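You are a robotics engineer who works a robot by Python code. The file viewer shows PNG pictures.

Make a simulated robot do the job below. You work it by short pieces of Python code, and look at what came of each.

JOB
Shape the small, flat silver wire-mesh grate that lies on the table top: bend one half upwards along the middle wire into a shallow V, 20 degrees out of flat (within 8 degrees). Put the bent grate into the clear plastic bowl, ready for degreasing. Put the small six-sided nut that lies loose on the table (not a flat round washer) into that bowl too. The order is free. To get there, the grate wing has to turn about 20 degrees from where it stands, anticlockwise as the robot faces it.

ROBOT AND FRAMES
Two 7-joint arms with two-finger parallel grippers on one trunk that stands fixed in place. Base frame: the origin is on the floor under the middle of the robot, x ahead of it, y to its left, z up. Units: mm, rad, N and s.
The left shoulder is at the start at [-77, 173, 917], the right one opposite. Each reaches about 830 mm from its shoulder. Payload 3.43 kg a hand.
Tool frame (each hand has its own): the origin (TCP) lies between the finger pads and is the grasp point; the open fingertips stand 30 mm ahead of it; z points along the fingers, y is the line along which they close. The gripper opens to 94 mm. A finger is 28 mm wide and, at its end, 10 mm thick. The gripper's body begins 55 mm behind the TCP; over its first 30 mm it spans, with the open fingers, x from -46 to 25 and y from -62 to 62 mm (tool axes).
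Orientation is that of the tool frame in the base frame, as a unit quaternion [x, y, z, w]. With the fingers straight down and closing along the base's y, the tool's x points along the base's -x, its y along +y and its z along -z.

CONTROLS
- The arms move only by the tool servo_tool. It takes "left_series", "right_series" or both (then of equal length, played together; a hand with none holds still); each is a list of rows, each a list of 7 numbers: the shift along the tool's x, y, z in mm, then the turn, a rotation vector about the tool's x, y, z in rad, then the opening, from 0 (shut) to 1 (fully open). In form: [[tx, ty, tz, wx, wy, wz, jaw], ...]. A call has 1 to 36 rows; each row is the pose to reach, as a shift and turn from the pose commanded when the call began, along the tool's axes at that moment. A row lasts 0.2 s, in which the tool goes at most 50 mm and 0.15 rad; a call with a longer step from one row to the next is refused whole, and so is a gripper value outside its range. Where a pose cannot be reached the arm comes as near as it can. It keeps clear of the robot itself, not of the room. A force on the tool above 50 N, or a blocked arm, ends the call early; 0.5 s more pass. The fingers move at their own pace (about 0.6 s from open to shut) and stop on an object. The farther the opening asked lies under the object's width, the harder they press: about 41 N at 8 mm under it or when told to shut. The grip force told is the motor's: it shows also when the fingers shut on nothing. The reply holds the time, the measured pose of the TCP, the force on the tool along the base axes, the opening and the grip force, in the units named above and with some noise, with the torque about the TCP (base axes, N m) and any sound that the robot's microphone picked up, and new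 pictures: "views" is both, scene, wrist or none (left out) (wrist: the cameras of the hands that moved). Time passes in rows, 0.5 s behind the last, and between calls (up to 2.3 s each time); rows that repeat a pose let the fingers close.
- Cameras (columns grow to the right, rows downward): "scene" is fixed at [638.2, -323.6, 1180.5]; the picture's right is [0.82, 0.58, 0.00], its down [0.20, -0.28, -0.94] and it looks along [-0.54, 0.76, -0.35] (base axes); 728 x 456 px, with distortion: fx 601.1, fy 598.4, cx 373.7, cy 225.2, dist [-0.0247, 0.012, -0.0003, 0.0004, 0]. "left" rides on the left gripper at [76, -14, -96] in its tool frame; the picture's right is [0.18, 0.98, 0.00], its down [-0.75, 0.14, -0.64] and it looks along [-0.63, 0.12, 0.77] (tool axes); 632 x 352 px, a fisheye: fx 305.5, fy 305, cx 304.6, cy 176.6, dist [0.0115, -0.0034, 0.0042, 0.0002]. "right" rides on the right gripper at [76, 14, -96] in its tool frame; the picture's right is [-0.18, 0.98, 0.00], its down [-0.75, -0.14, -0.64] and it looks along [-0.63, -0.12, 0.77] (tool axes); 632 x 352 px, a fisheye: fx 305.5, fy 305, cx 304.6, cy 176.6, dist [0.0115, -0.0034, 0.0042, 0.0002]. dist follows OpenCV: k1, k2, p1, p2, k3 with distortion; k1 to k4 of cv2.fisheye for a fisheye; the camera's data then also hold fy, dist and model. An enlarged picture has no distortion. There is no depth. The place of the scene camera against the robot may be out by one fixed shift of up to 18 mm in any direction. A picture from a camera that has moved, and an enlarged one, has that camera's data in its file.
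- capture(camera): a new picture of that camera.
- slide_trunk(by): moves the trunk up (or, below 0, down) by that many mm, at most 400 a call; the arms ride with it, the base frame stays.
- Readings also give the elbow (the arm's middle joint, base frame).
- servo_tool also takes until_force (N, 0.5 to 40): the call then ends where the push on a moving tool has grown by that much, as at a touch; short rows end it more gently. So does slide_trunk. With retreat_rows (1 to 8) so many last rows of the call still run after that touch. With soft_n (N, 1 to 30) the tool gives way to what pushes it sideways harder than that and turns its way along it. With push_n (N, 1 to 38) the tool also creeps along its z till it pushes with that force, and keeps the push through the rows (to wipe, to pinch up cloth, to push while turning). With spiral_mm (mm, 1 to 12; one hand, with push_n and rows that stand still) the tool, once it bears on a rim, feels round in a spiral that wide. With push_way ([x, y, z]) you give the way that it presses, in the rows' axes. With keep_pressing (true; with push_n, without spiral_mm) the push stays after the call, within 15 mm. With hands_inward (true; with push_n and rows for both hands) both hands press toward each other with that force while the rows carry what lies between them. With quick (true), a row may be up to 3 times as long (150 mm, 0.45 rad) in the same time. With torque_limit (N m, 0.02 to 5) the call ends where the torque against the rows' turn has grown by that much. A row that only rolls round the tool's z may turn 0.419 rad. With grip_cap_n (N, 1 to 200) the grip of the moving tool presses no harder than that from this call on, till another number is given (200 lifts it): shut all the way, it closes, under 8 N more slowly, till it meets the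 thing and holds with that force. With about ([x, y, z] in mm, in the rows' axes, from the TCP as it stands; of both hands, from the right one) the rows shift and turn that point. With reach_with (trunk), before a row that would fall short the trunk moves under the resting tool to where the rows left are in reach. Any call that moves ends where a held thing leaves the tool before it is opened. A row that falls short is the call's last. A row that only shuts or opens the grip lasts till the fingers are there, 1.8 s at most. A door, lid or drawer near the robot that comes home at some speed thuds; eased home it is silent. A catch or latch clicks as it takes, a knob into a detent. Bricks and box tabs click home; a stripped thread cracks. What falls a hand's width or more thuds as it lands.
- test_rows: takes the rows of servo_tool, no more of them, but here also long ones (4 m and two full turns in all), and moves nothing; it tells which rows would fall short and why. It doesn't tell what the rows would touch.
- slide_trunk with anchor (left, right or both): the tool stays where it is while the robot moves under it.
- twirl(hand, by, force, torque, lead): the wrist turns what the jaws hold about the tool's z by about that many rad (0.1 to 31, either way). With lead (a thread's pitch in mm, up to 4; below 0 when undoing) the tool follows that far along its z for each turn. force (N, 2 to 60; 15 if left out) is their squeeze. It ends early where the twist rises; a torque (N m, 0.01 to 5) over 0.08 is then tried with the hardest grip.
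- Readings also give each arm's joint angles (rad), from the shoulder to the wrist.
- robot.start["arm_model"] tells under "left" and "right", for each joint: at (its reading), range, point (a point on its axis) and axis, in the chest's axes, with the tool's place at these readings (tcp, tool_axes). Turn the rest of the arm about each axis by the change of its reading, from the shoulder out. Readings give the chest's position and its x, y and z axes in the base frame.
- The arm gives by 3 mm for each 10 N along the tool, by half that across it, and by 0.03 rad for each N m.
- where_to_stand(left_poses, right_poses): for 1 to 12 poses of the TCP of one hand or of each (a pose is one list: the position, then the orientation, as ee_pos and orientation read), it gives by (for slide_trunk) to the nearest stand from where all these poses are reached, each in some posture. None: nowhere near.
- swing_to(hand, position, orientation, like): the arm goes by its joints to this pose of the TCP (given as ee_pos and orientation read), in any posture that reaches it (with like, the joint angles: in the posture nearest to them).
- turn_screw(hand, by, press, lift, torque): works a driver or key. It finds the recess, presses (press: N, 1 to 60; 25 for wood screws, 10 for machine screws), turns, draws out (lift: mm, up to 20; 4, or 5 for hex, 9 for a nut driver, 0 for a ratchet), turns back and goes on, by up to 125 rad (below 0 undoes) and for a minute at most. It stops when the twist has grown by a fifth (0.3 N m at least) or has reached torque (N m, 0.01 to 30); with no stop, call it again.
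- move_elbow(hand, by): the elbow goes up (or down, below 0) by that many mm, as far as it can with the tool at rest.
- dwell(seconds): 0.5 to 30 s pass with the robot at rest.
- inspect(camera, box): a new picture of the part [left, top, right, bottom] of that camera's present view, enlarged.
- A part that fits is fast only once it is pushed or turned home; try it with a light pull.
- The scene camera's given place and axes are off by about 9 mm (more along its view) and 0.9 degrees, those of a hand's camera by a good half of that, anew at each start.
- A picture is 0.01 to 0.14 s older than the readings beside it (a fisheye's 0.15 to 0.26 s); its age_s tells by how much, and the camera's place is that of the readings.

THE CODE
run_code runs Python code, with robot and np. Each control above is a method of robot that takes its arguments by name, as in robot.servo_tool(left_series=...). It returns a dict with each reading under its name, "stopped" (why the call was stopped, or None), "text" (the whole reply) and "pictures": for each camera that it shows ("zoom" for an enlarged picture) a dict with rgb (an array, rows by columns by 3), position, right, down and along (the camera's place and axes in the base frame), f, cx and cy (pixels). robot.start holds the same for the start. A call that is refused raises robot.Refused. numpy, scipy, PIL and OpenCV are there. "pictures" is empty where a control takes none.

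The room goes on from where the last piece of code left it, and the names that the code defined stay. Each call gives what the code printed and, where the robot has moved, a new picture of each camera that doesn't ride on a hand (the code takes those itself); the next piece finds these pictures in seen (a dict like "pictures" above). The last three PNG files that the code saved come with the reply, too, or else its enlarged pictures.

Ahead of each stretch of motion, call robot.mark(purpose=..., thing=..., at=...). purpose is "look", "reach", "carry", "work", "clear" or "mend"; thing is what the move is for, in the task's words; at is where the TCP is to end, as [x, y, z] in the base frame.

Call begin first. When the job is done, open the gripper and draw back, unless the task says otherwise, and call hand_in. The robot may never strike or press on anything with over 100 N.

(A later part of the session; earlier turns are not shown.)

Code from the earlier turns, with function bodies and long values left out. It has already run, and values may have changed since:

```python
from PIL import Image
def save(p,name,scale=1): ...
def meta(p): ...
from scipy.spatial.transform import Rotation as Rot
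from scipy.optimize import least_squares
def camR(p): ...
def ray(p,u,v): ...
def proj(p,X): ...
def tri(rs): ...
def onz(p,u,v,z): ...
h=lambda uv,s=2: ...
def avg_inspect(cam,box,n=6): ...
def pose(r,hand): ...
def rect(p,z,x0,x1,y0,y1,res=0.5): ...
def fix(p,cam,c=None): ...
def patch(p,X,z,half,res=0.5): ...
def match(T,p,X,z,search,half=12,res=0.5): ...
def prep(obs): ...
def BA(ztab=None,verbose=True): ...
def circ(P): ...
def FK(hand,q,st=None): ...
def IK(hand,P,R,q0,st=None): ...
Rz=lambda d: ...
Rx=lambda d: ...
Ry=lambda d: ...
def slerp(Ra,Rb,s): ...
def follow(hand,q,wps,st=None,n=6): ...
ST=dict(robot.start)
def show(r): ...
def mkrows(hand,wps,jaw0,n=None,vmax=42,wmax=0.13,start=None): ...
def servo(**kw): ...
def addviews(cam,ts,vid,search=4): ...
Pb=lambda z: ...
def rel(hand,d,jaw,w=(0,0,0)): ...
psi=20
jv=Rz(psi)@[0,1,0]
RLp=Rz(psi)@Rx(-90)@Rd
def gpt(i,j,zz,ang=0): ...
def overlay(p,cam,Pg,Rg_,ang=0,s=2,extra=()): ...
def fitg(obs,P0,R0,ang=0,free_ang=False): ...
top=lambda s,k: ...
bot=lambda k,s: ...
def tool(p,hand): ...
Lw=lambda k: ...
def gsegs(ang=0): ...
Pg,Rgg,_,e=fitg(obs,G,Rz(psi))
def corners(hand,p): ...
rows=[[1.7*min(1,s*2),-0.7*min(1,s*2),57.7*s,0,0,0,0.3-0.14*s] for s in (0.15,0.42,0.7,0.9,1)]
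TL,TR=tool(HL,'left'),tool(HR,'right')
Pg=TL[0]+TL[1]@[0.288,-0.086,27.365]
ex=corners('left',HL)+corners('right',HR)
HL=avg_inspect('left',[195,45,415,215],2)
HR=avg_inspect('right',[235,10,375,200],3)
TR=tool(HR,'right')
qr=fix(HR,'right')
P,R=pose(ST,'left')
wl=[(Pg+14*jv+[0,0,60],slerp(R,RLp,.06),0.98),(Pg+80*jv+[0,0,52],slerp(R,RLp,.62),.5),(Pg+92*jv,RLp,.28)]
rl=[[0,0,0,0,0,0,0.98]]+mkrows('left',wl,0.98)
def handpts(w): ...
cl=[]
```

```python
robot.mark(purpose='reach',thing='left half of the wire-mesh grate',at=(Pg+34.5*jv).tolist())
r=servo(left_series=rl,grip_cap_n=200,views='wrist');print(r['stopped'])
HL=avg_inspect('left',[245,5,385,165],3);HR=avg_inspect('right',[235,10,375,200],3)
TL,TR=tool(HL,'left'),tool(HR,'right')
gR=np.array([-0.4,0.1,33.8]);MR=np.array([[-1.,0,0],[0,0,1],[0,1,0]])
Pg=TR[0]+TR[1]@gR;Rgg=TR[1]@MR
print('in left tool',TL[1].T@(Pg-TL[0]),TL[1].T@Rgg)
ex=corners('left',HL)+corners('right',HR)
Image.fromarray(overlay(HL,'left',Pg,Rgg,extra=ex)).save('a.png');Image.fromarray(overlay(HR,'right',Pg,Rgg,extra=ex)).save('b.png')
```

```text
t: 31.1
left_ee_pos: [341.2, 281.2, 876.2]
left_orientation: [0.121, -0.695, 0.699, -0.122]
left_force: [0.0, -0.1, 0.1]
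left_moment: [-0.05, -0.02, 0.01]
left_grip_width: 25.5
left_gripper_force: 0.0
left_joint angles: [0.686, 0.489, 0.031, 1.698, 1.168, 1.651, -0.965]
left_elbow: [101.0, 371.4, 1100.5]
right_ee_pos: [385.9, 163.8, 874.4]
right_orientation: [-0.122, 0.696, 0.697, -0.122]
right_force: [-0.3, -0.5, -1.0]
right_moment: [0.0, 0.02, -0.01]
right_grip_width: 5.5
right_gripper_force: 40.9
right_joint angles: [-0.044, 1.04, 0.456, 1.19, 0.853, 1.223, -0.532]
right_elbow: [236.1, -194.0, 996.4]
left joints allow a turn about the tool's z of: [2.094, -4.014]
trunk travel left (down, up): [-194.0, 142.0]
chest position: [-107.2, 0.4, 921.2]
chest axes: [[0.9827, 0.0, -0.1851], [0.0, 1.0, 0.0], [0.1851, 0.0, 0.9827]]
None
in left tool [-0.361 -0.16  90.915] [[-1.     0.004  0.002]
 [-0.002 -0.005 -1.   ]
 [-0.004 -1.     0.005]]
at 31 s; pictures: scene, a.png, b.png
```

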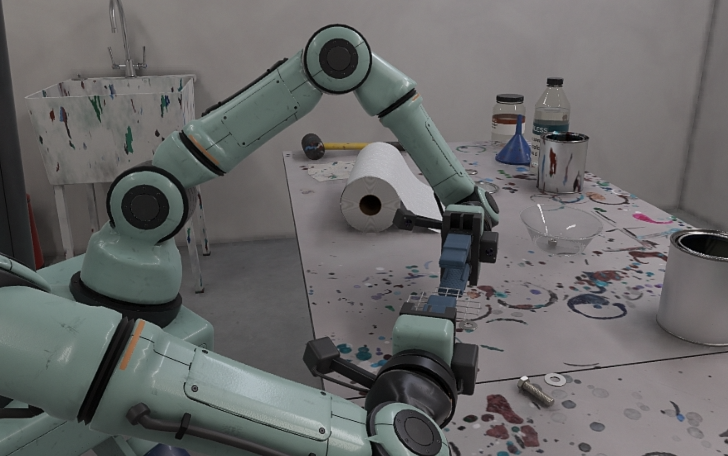

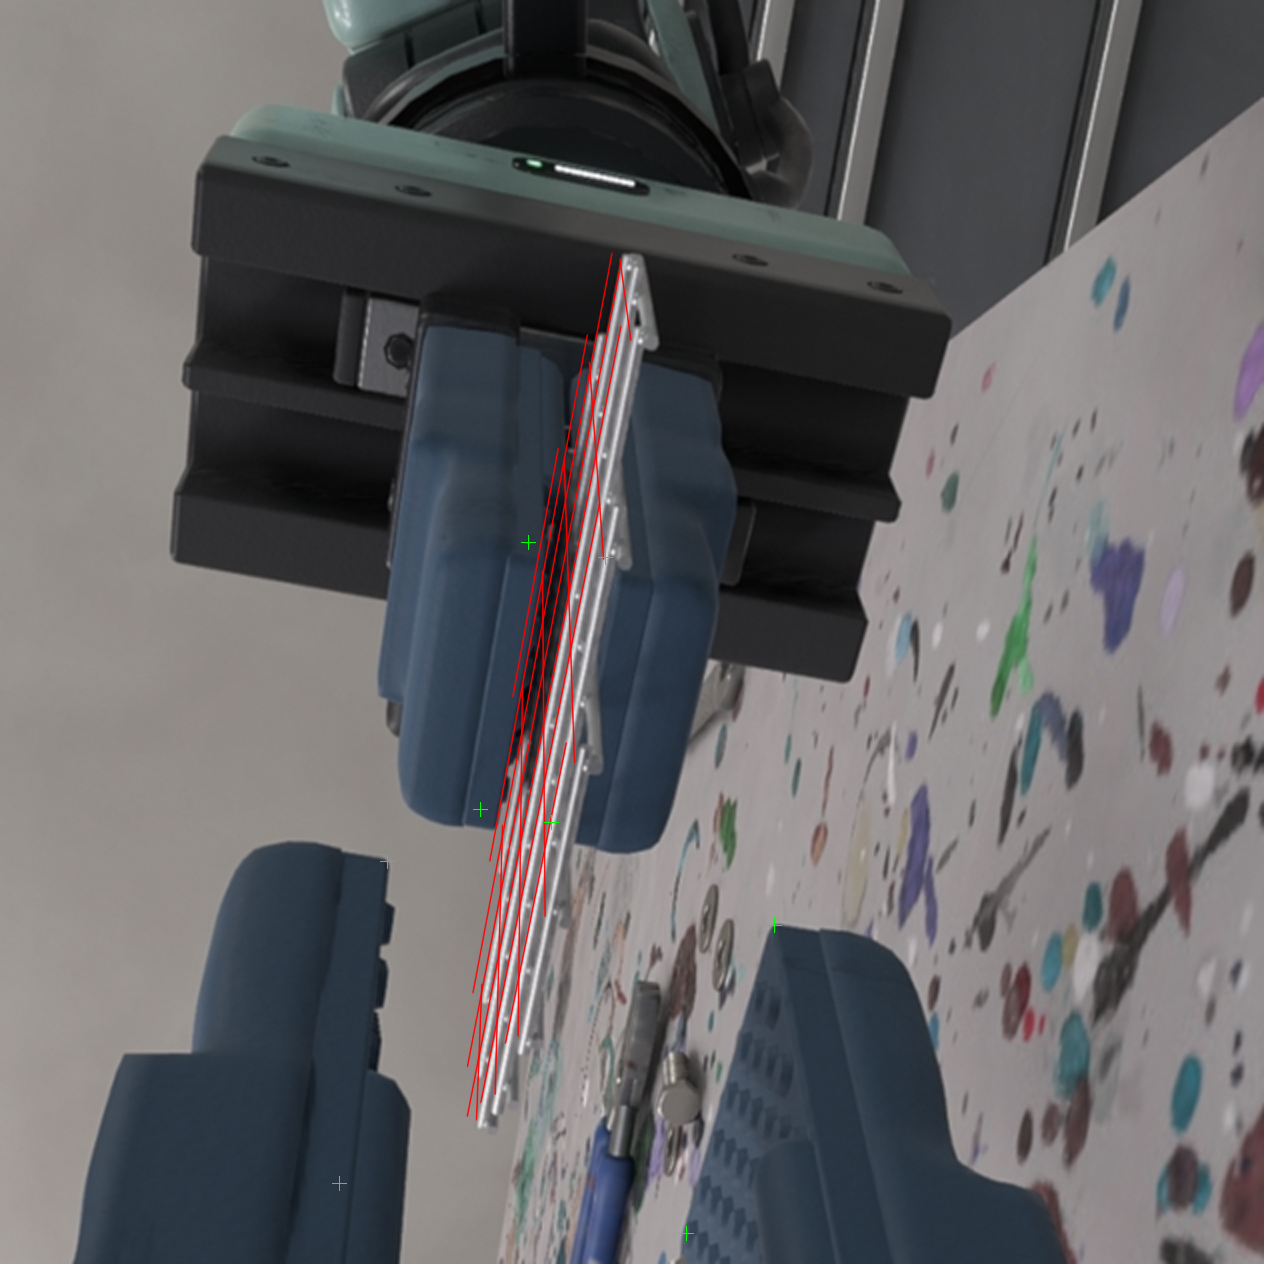

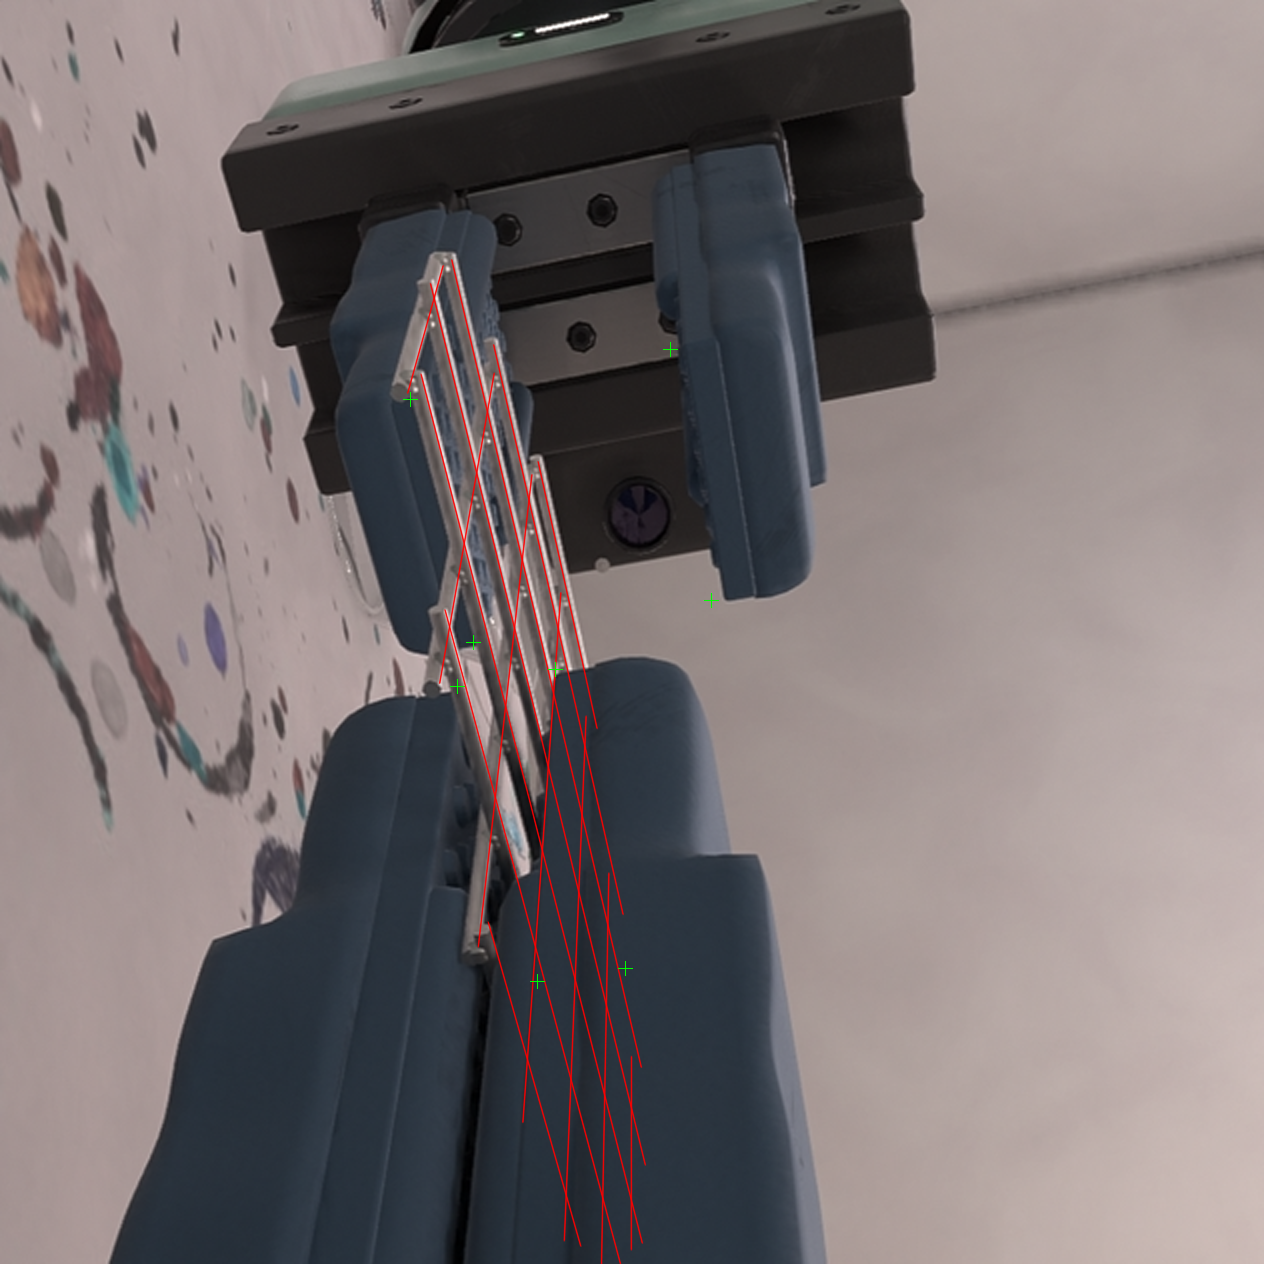

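```python
rows=[[-1.1*min(1,s*2),0.8*min(1,s*2),56.7*s,0,0,0,0.28-0.12*s] for s in (0.15,0.42,0.7,0.9,1)]
r=servo(left_series=rows)
HL=avg_inspect('left',[235,10,375,200],3);HR=avg_inspect('right',[235,10,375,200],3)
TL,TR=tool(HL,'left'),tool(HR,'right')
gR=np.array([-0.4,-0.1,33.4])
Pg=TR[0]+TR[1]@gR;Rgg=TR[1]@MR
print('in left tool',TL[1].T@(Pg-TL[0]),TL[1].T@Rgg)
ML=np.array([[-1.,0,0],[0,0,-1],[0,-1,0]])
ex=corners('left',HL)+corners('right',HR)
Image.fromarray(overlay(HL,'left',TL[0]+TL[1]@[0,0,33.5],TL[1]@ML,extra=ex)).save('a.png');Image.fromarray(overlay(HR,'right',Pg,Rgg,extra=ex)).save('b.png')
```

```text
t: 32.7
left_ee_pos: [363.2, 228.0, 874.8]
left_orientation: [0.12, -0.695, 0.698, -0.123]
left_force: [0.5, -0.8, -0.4]
left_moment: [0.03, -0.02, -0.01]
left_grip_width: 15.3
left_gripper_force: 0.2
left_joint angles: [0.6, 0.482, 0.077, 1.77, 1.225, 1.524, -0.988]
left_elbow: [110.0, 360.0, 1103.3]
right_ee_pos: [385.9, 163.8, 874.4]
right_orientation: [-0.122, 0.696, 0.697, -0.122]
right_force: [0.8, 0.7, 0.7]
right_moment: [0.0, 0.03, 0.0]
right_grip_width: 5.5
right_gripper_force: 41.0
right_joint angles: [-0.044, 1.04, 0.456, 1.19, 0.853, 1.223, -0.532]
right_elbow: [236.1, -194.0, 996.4]
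left joints allow a turn about the tool's z of: [2.094, -4.014]
trunk travel left (down, up): [-194.0, 142.0]
chest position: [-107.2, 0.4, 921.2]
chest axes: [[0.9827, 0.0, -0.1851], [0.0, 1.0, 0.0], [0.1851, 0.0, 0.9827]]
in left tool [ 1.017 -1.688 36.432] [[-1.     0.004  0.002]
 [-0.002 -0.007 -1.   ]
 [-0.004 -1.     0.007]]
at 33 s; pictures: scene, a.png, b.png
```

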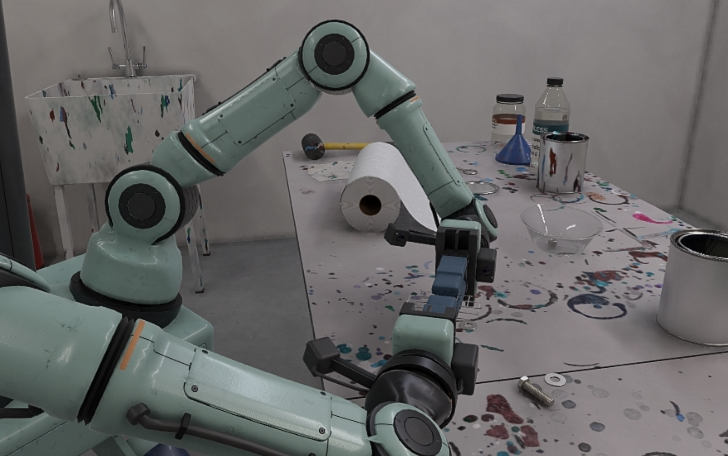

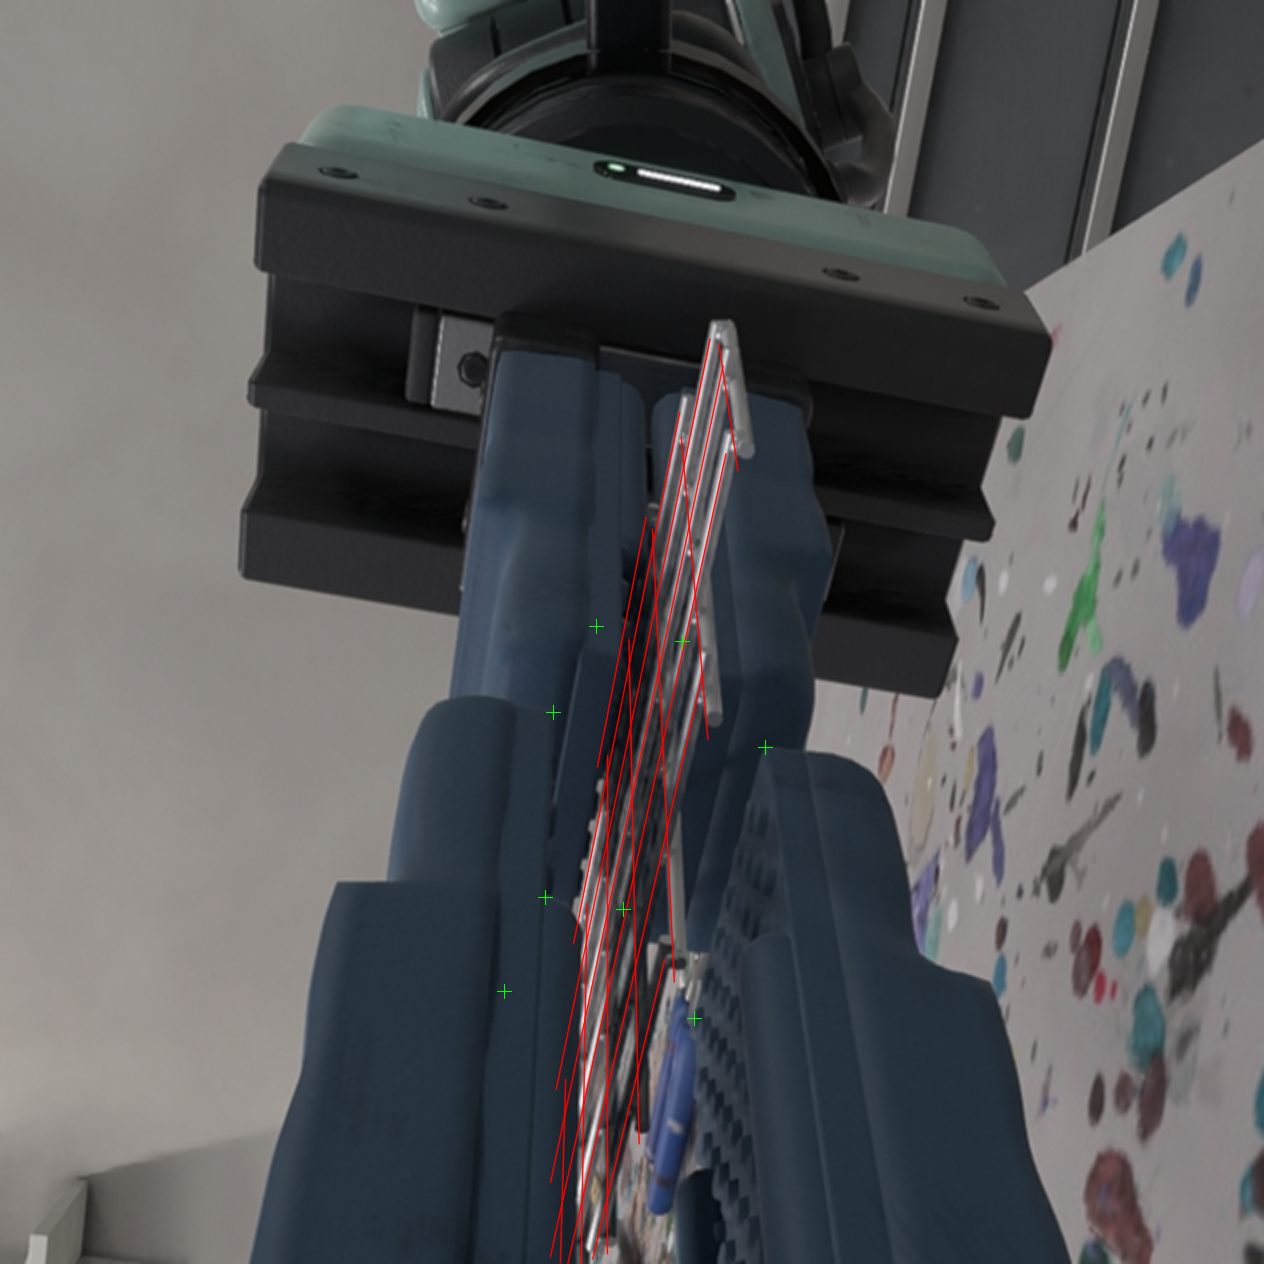

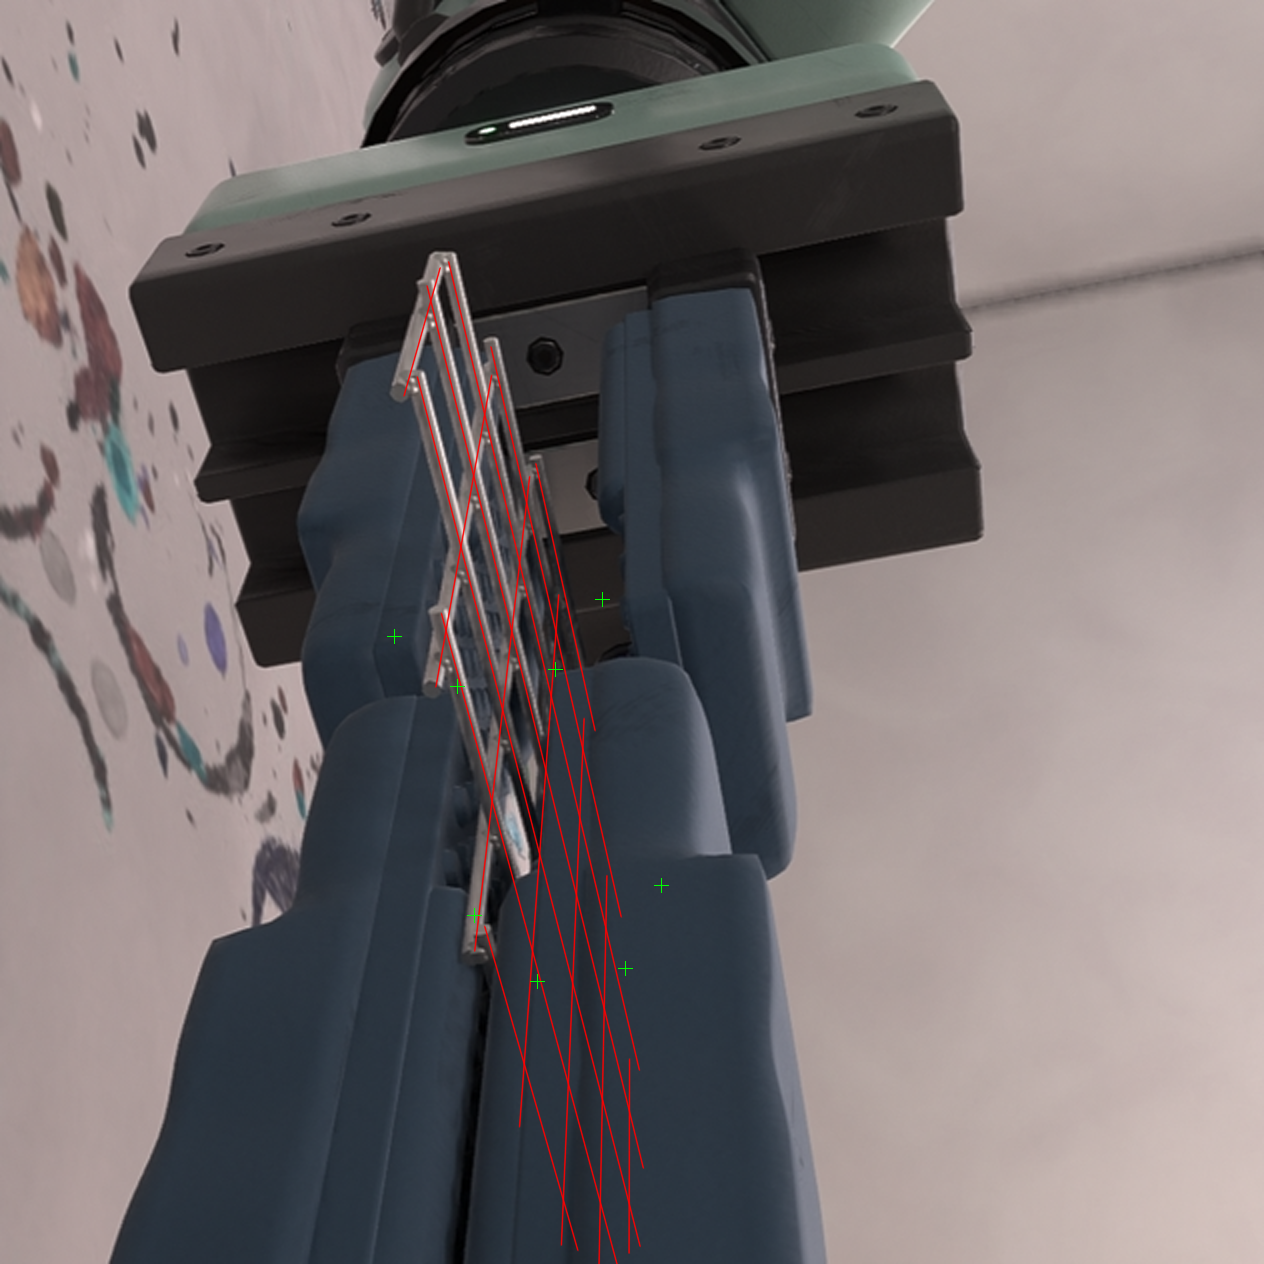

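```python
q=fix(HL,'left')
ob=[(bot(-3,1),(746,450)),(bot(-2,1),(714,718)),(bot(-1,1),(680,962)),(bot(0,1),(643,1128)),(top(-1,-2),(686,395))]
s=least_squares(lambda x:np.concatenate([proj(q,TL[0]+TL[1]@(x+ML@np.array(m)))[0]-h(uv) for m,uv in ob]),[0,0,34.]);print(s.x,s.fun)
d=np.clip(s.x-[0,0,33.4],-2,2);print(d)
r=servo(left_series=[[*d,0,0,0,0.16],[*d,0,0,0,0],[*d,0,0,0,0]])
HL=avg_inspect('left',[235,10,375,200],3);HR=avg_inspect('right',[235,10,375,200],3)
TL,TR=tool(HL,'left'),tool(HR,'right')
Image.fromarray(overlay(HL,'left',TL[0]+TL[1]@[0,0,33.5],TL[1]@ML)).save('a.png');Image.fromarray(overlay(HR,'right',TR[0]+TR[1]@gR,TR[1]@MR)).save('b.png')
```

```text
[ 1.477  0.154 33.615] [-0.717 -0.352  0.231  0.425  0.261  0.579  0.882 -0.546 -0.836 -0.19 ]
[1.477 0.154 0.215]
t: 33.6
left_ee_pos: [361.4, 227.0, 874.7]
left_orientation: [0.121, -0.695, 0.698, -0.123]
left_force: [2.1, 1.1, 0.5]
left_mean force: [1.13, 1.2, 0.23]
left_moment: [-0.02, -0.05, 0.08]
left_grip_width: 5.5
left_gripper_force: 40.6
left_joint angles: [0.6, 0.478, 0.077, 1.778, 1.229, 1.52, -0.993]
left_elbow: [109.7, 357.0, 1102.7]
right_ee_pos: [385.5, 163.5, 874.3]
right_orientation: [-0.122, 0.696, 0.697, -0.123]
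right_force: [-1.8, 0.5, 0.0]
right_mean force: [-0.92, -0.95, 0.52]
right_moment: [-0.02, 0.01, 0.02]
right_grip_width: 5.5
right_gripper_force: 41.0
right_joint angles: [-0.044, 1.042, 0.454, 1.19, 0.852, 1.227, -0.531]
right_elbow: [235.7, -193.1, 999.4]
left joints allow a turn about the tool's z of: [2.094, -4.014]
trunk travel left (down, up): [-194.0, 142.0]
chest position: [-107.2, 0.4, 921.2]
chest axes: [[0.9827, 0.0, -0.1851], [0.0, 1.0, 0.0], [0.1851, 0.0, 0.9827]]
at 34 s; pictures: scene, a.png, b.png
```

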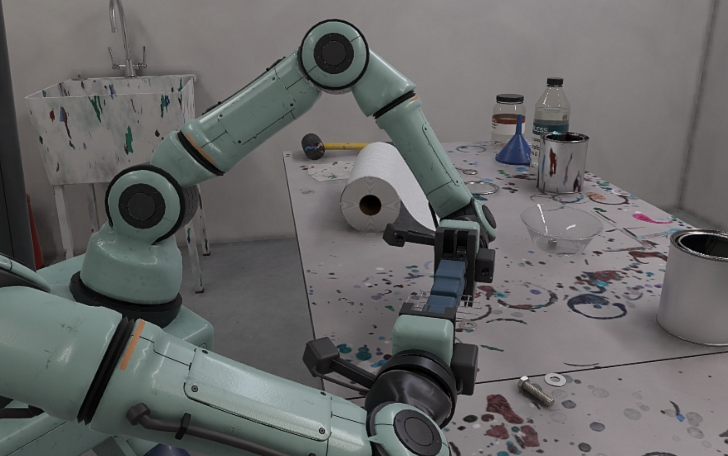

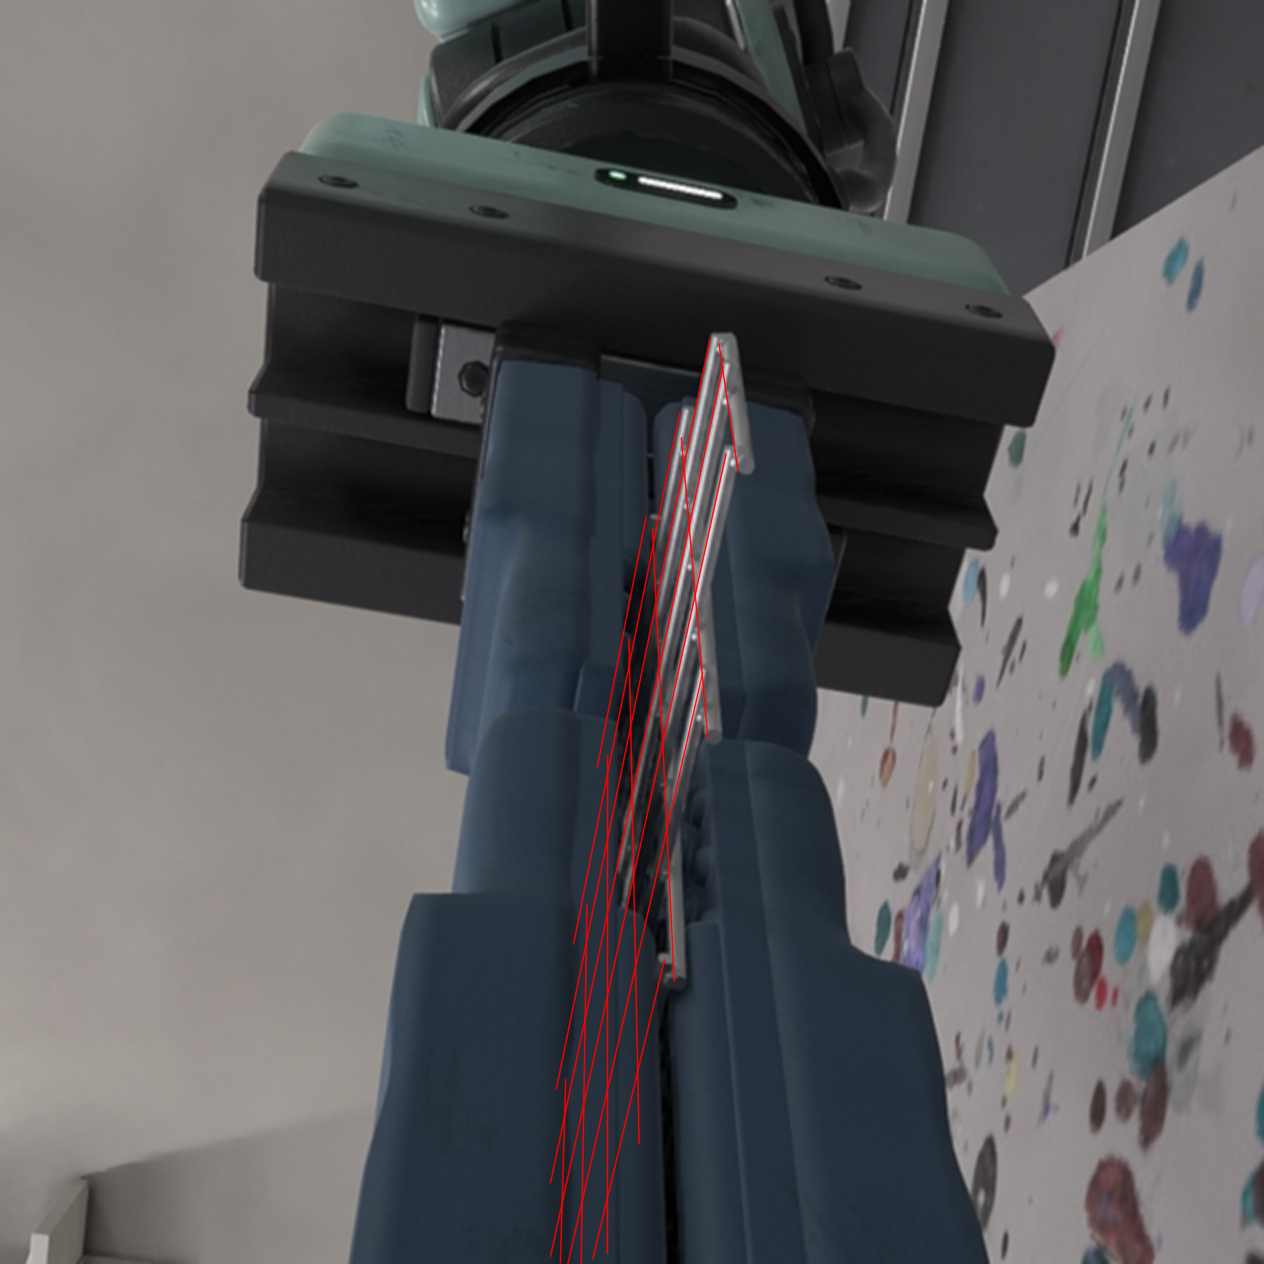

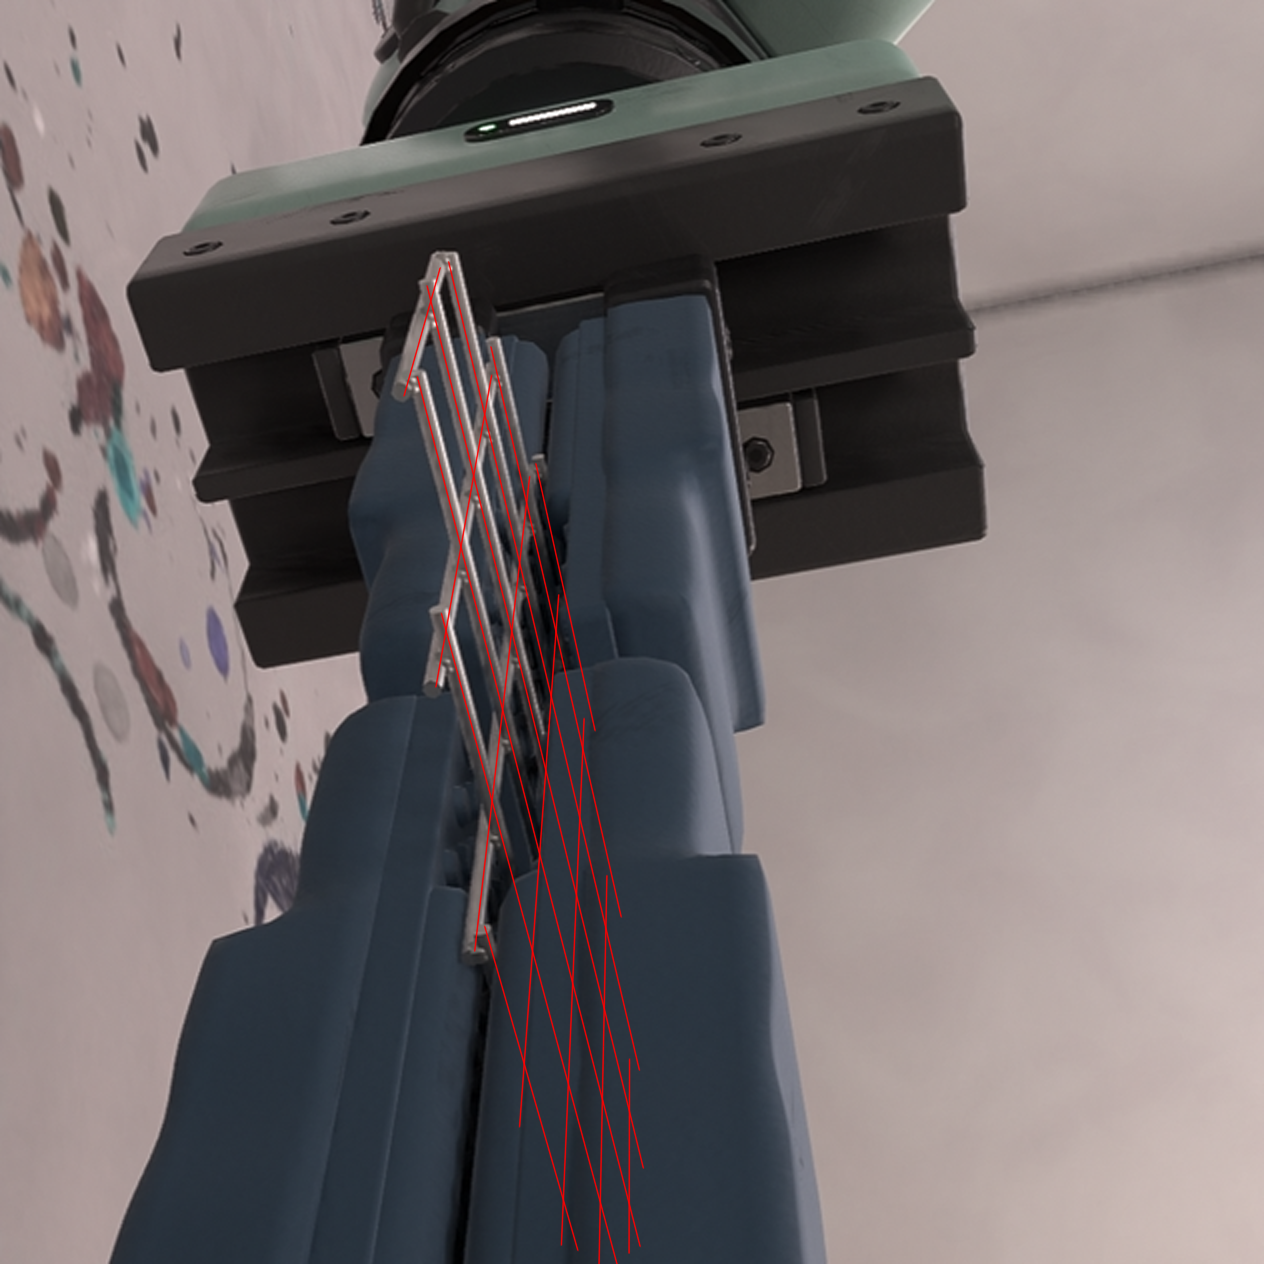

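```python
Pg=TR[0]+TR[1]@gR
robot.mark(purpose='work',thing='grate wing (bend upwards along the middle wire)',at=(Pg-33.5*(Rz(psi)@Rx(-28)@[0,1,0])).tolist())
r=servo(right_series=[[0,0,0,np.radians(a),0,0,0] for a in (1,3,5,7,9,11,13,15,17,19,20)],about=[0,0,33.5],torque_limit=1.2);print(r['stopped'])
def lookb():
    global HL,HR,TL,TR
    HL=avg_inspect('left',[235,10,375,200],3);HR=avg_inspect('right',[235,10,375,200],3)
    TL,TR=tool(HL,'left'),tool(HR,'right')
    print('hands',Rot.from_matrix((TL[1]@ML).T@(TR[1]@MR)).as_rotvec(degrees=True))
    save(HL,'a.png',2);save(HR,'b.png',2)
lookb()
```

```text
t: 36.1
left_ee_pos: [361.5, 227.2, 875.1]
left_orientation: [0.12, -0.692, 0.701, -0.124]
left_force: [0.7, 0.2, 0.4]
left_moment: [-0.41, -0.14, -0.02]
left_grip_width: 5.6
left_gripper_force: 41.5
left_joint angles: [0.602, 0.482, 0.079, 1.777, 1.23, 1.527, -0.997]
left_elbow: [112.4, 358.2, 1104.6]
right_ee_pos: [384.1, 164.7, 886.7]
right_orientation: [-0.142, 0.802, 0.571, -0.101]
right_force: [0.0, -1.0, -1.7]
right_moment: [0.33, 0.08, 0.06]
right_grip_width: 5.6
right_gripper_force: 41.5
right_joint angles: [-0.19, 0.887, 0.314, 1.196, 0.674, 1.147, -0.332]
right_elbow: [216.0, -179.5, 1055.2]
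right joints allow a turn about the tool's z of: [3.491, -3.491]
trunk travel left (down, up): [-194.0, 142.0]
chest position: [-107.2, 0.4, 921.2]
chest axes: [[0.9827, 0.0, -0.1851], [0.0, 1.0, 0.0], [0.1851, 0.0, 0.9827]]
None
hands [-18.288   0.178   0.306]
at 36 s; pictures: scene, a.png, b.png
```

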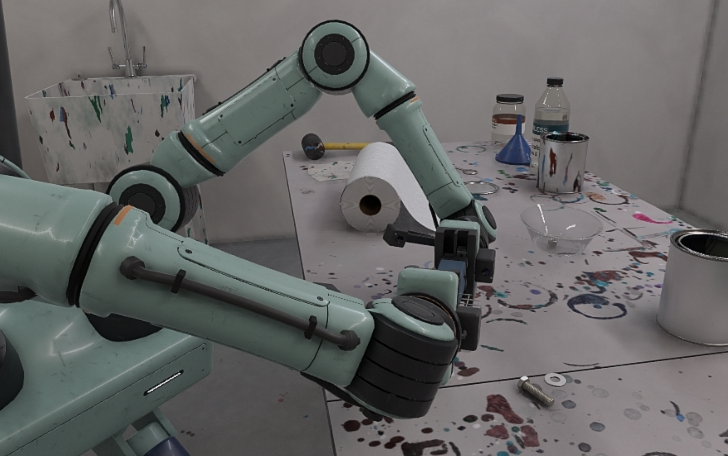

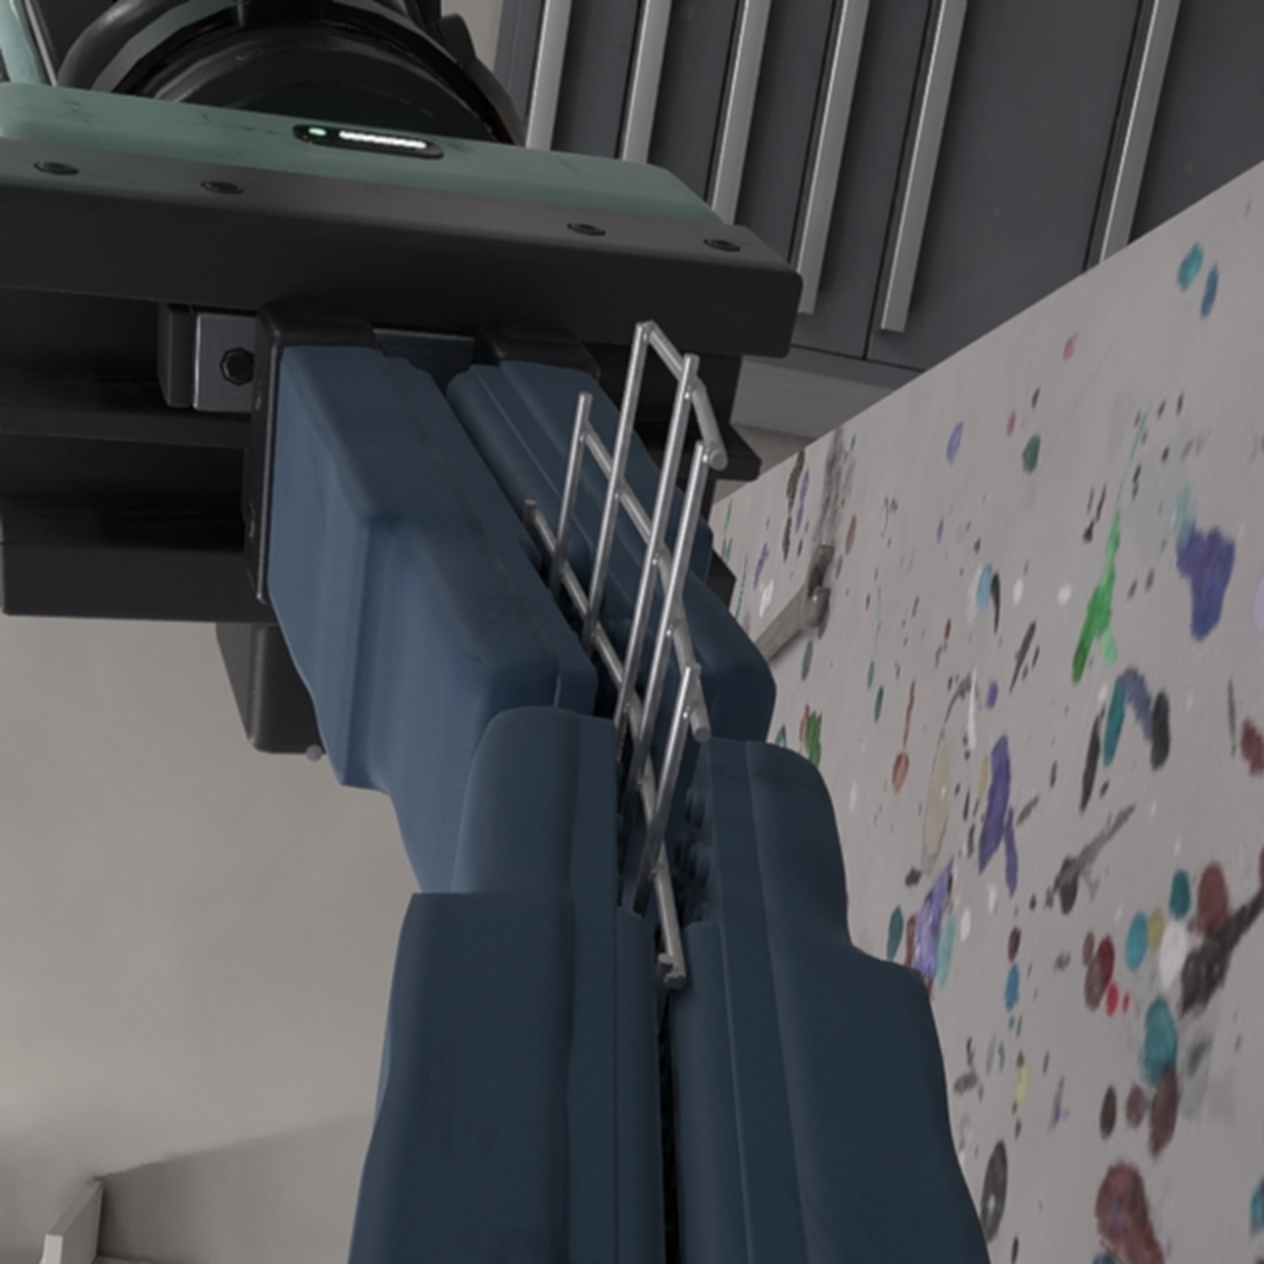

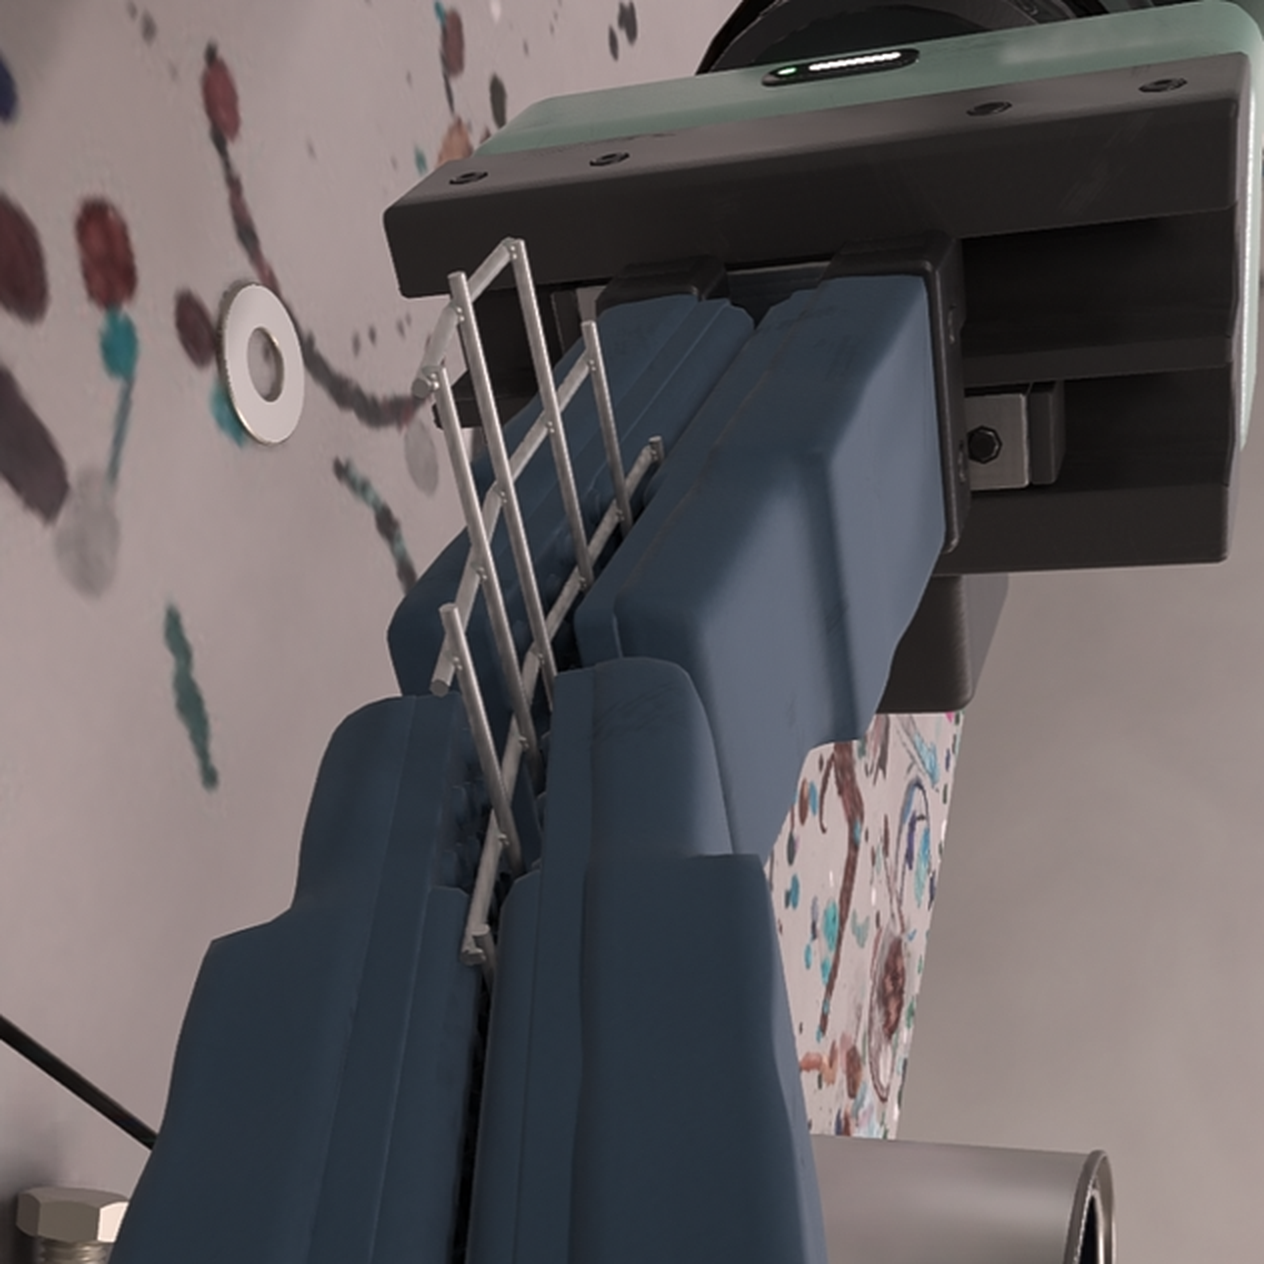

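```python
def ang_fit(p,hand,ob,a0=15):
    T=tool(p,hand);q=fix(p,hand)
    R0=T[1]@ML if hand=='left' else T[1]@MR@Rx(a0)
    P,R,a,e=fitg([(q,m,h(uv)) for m,uv in ob],T[0]+T[1]@[0,0,33.5],R0,a0,True)
    print(hand,'angle %.1f rms %.2f'%(a,e),'centre in tool',T[1].T@(P-T[0]));return P,R,a
ang_fit(HL,'left',[(bot(-3,1),(717,461)),(bot(-2,1),(702,734)),(bot(-1,1),(676,981)),(top(-1,0),(691,357)),(top(-1,-1),(642,326)),(top(-1,-2),(585,396)),(top(-1,-3),(530,504)),(top(-1,1),(703,449)),(top(-1,2),(691,672))])
ang_fit(HR,'right',[(bot(-3,-1),(422,388)),(bot(-2,-1),(440,687)),(bot(-1,-1),(472,957)),(top(-1,0),(457,275)),(top(-1,1),(518,243)),(top(-1,2),(589,324)),(top(-1,3),(656,440)),(top(-1,-1),(441,372)),(top(-1,-2),(448,609))]);
```

```text
left angle 10.5 rms 0.82 centre in tool [ 0.348 -2.132 32.661]
right angle 9.8 rms 0.72 centre in tool [ 0.244  2.508 32.216]
at 36 s; pictures: none, as the robot has not moved
```

```python
r=servo(right_series=[[0,0,0,np.radians(a),0,0,0] for a in (1.5,3.5,5.5,7.5,9.5,11.5,12.5)],about=[0,2.4,32.8],torque_limit=0.7);print(r['stopped'])
lookb()
```

```text
t: 37.8
left_ee_pos: [361.4, 227.5, 874.9]
left_orientation: [0.121, -0.692, 0.7, -0.124]
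left_force: [1.4, 1.1, -1.5]
left_moment: [-0.37, -0.15, 0.02]
left_grip_width: 5.6
left_gripper_force: 41.1
left_joint angles: [0.602, 0.482, 0.079, 1.777, 1.23, 1.525, -0.997]
left_elbow: [112.4, 358.2, 1104.6]
right_ee_pos: [383.7, 167.0, 894.1]
right_orientation: [-0.153, 0.859, 0.481, -0.084]
right_force: [-0.1, -0.3, 0.5]
right_moment: [0.33, 0.14, 0.03]
right_grip_width: 5.6
right_gripper_force: 41.1
right_joint angles: [-0.318, 0.826, 0.208, 1.166, 0.524, 1.131, -0.176]
right_elbow: [200.0, -157.9, 1081.5]
right joints allow a turn about the tool's z of: [3.316, -3.491]
trunk travel left (down, up): [-194.0, 142.0]
chest position: [-107.2, 0.4, 921.2]
chest axes: [[0.9827, 0.0, -0.1851], [0.0, 1.0, 0.0], [0.1851, 0.0, 0.9827]]
None
hands [-30.944   0.049   0.477]
at 38 s; pictures: scene, a.png, b.png
```

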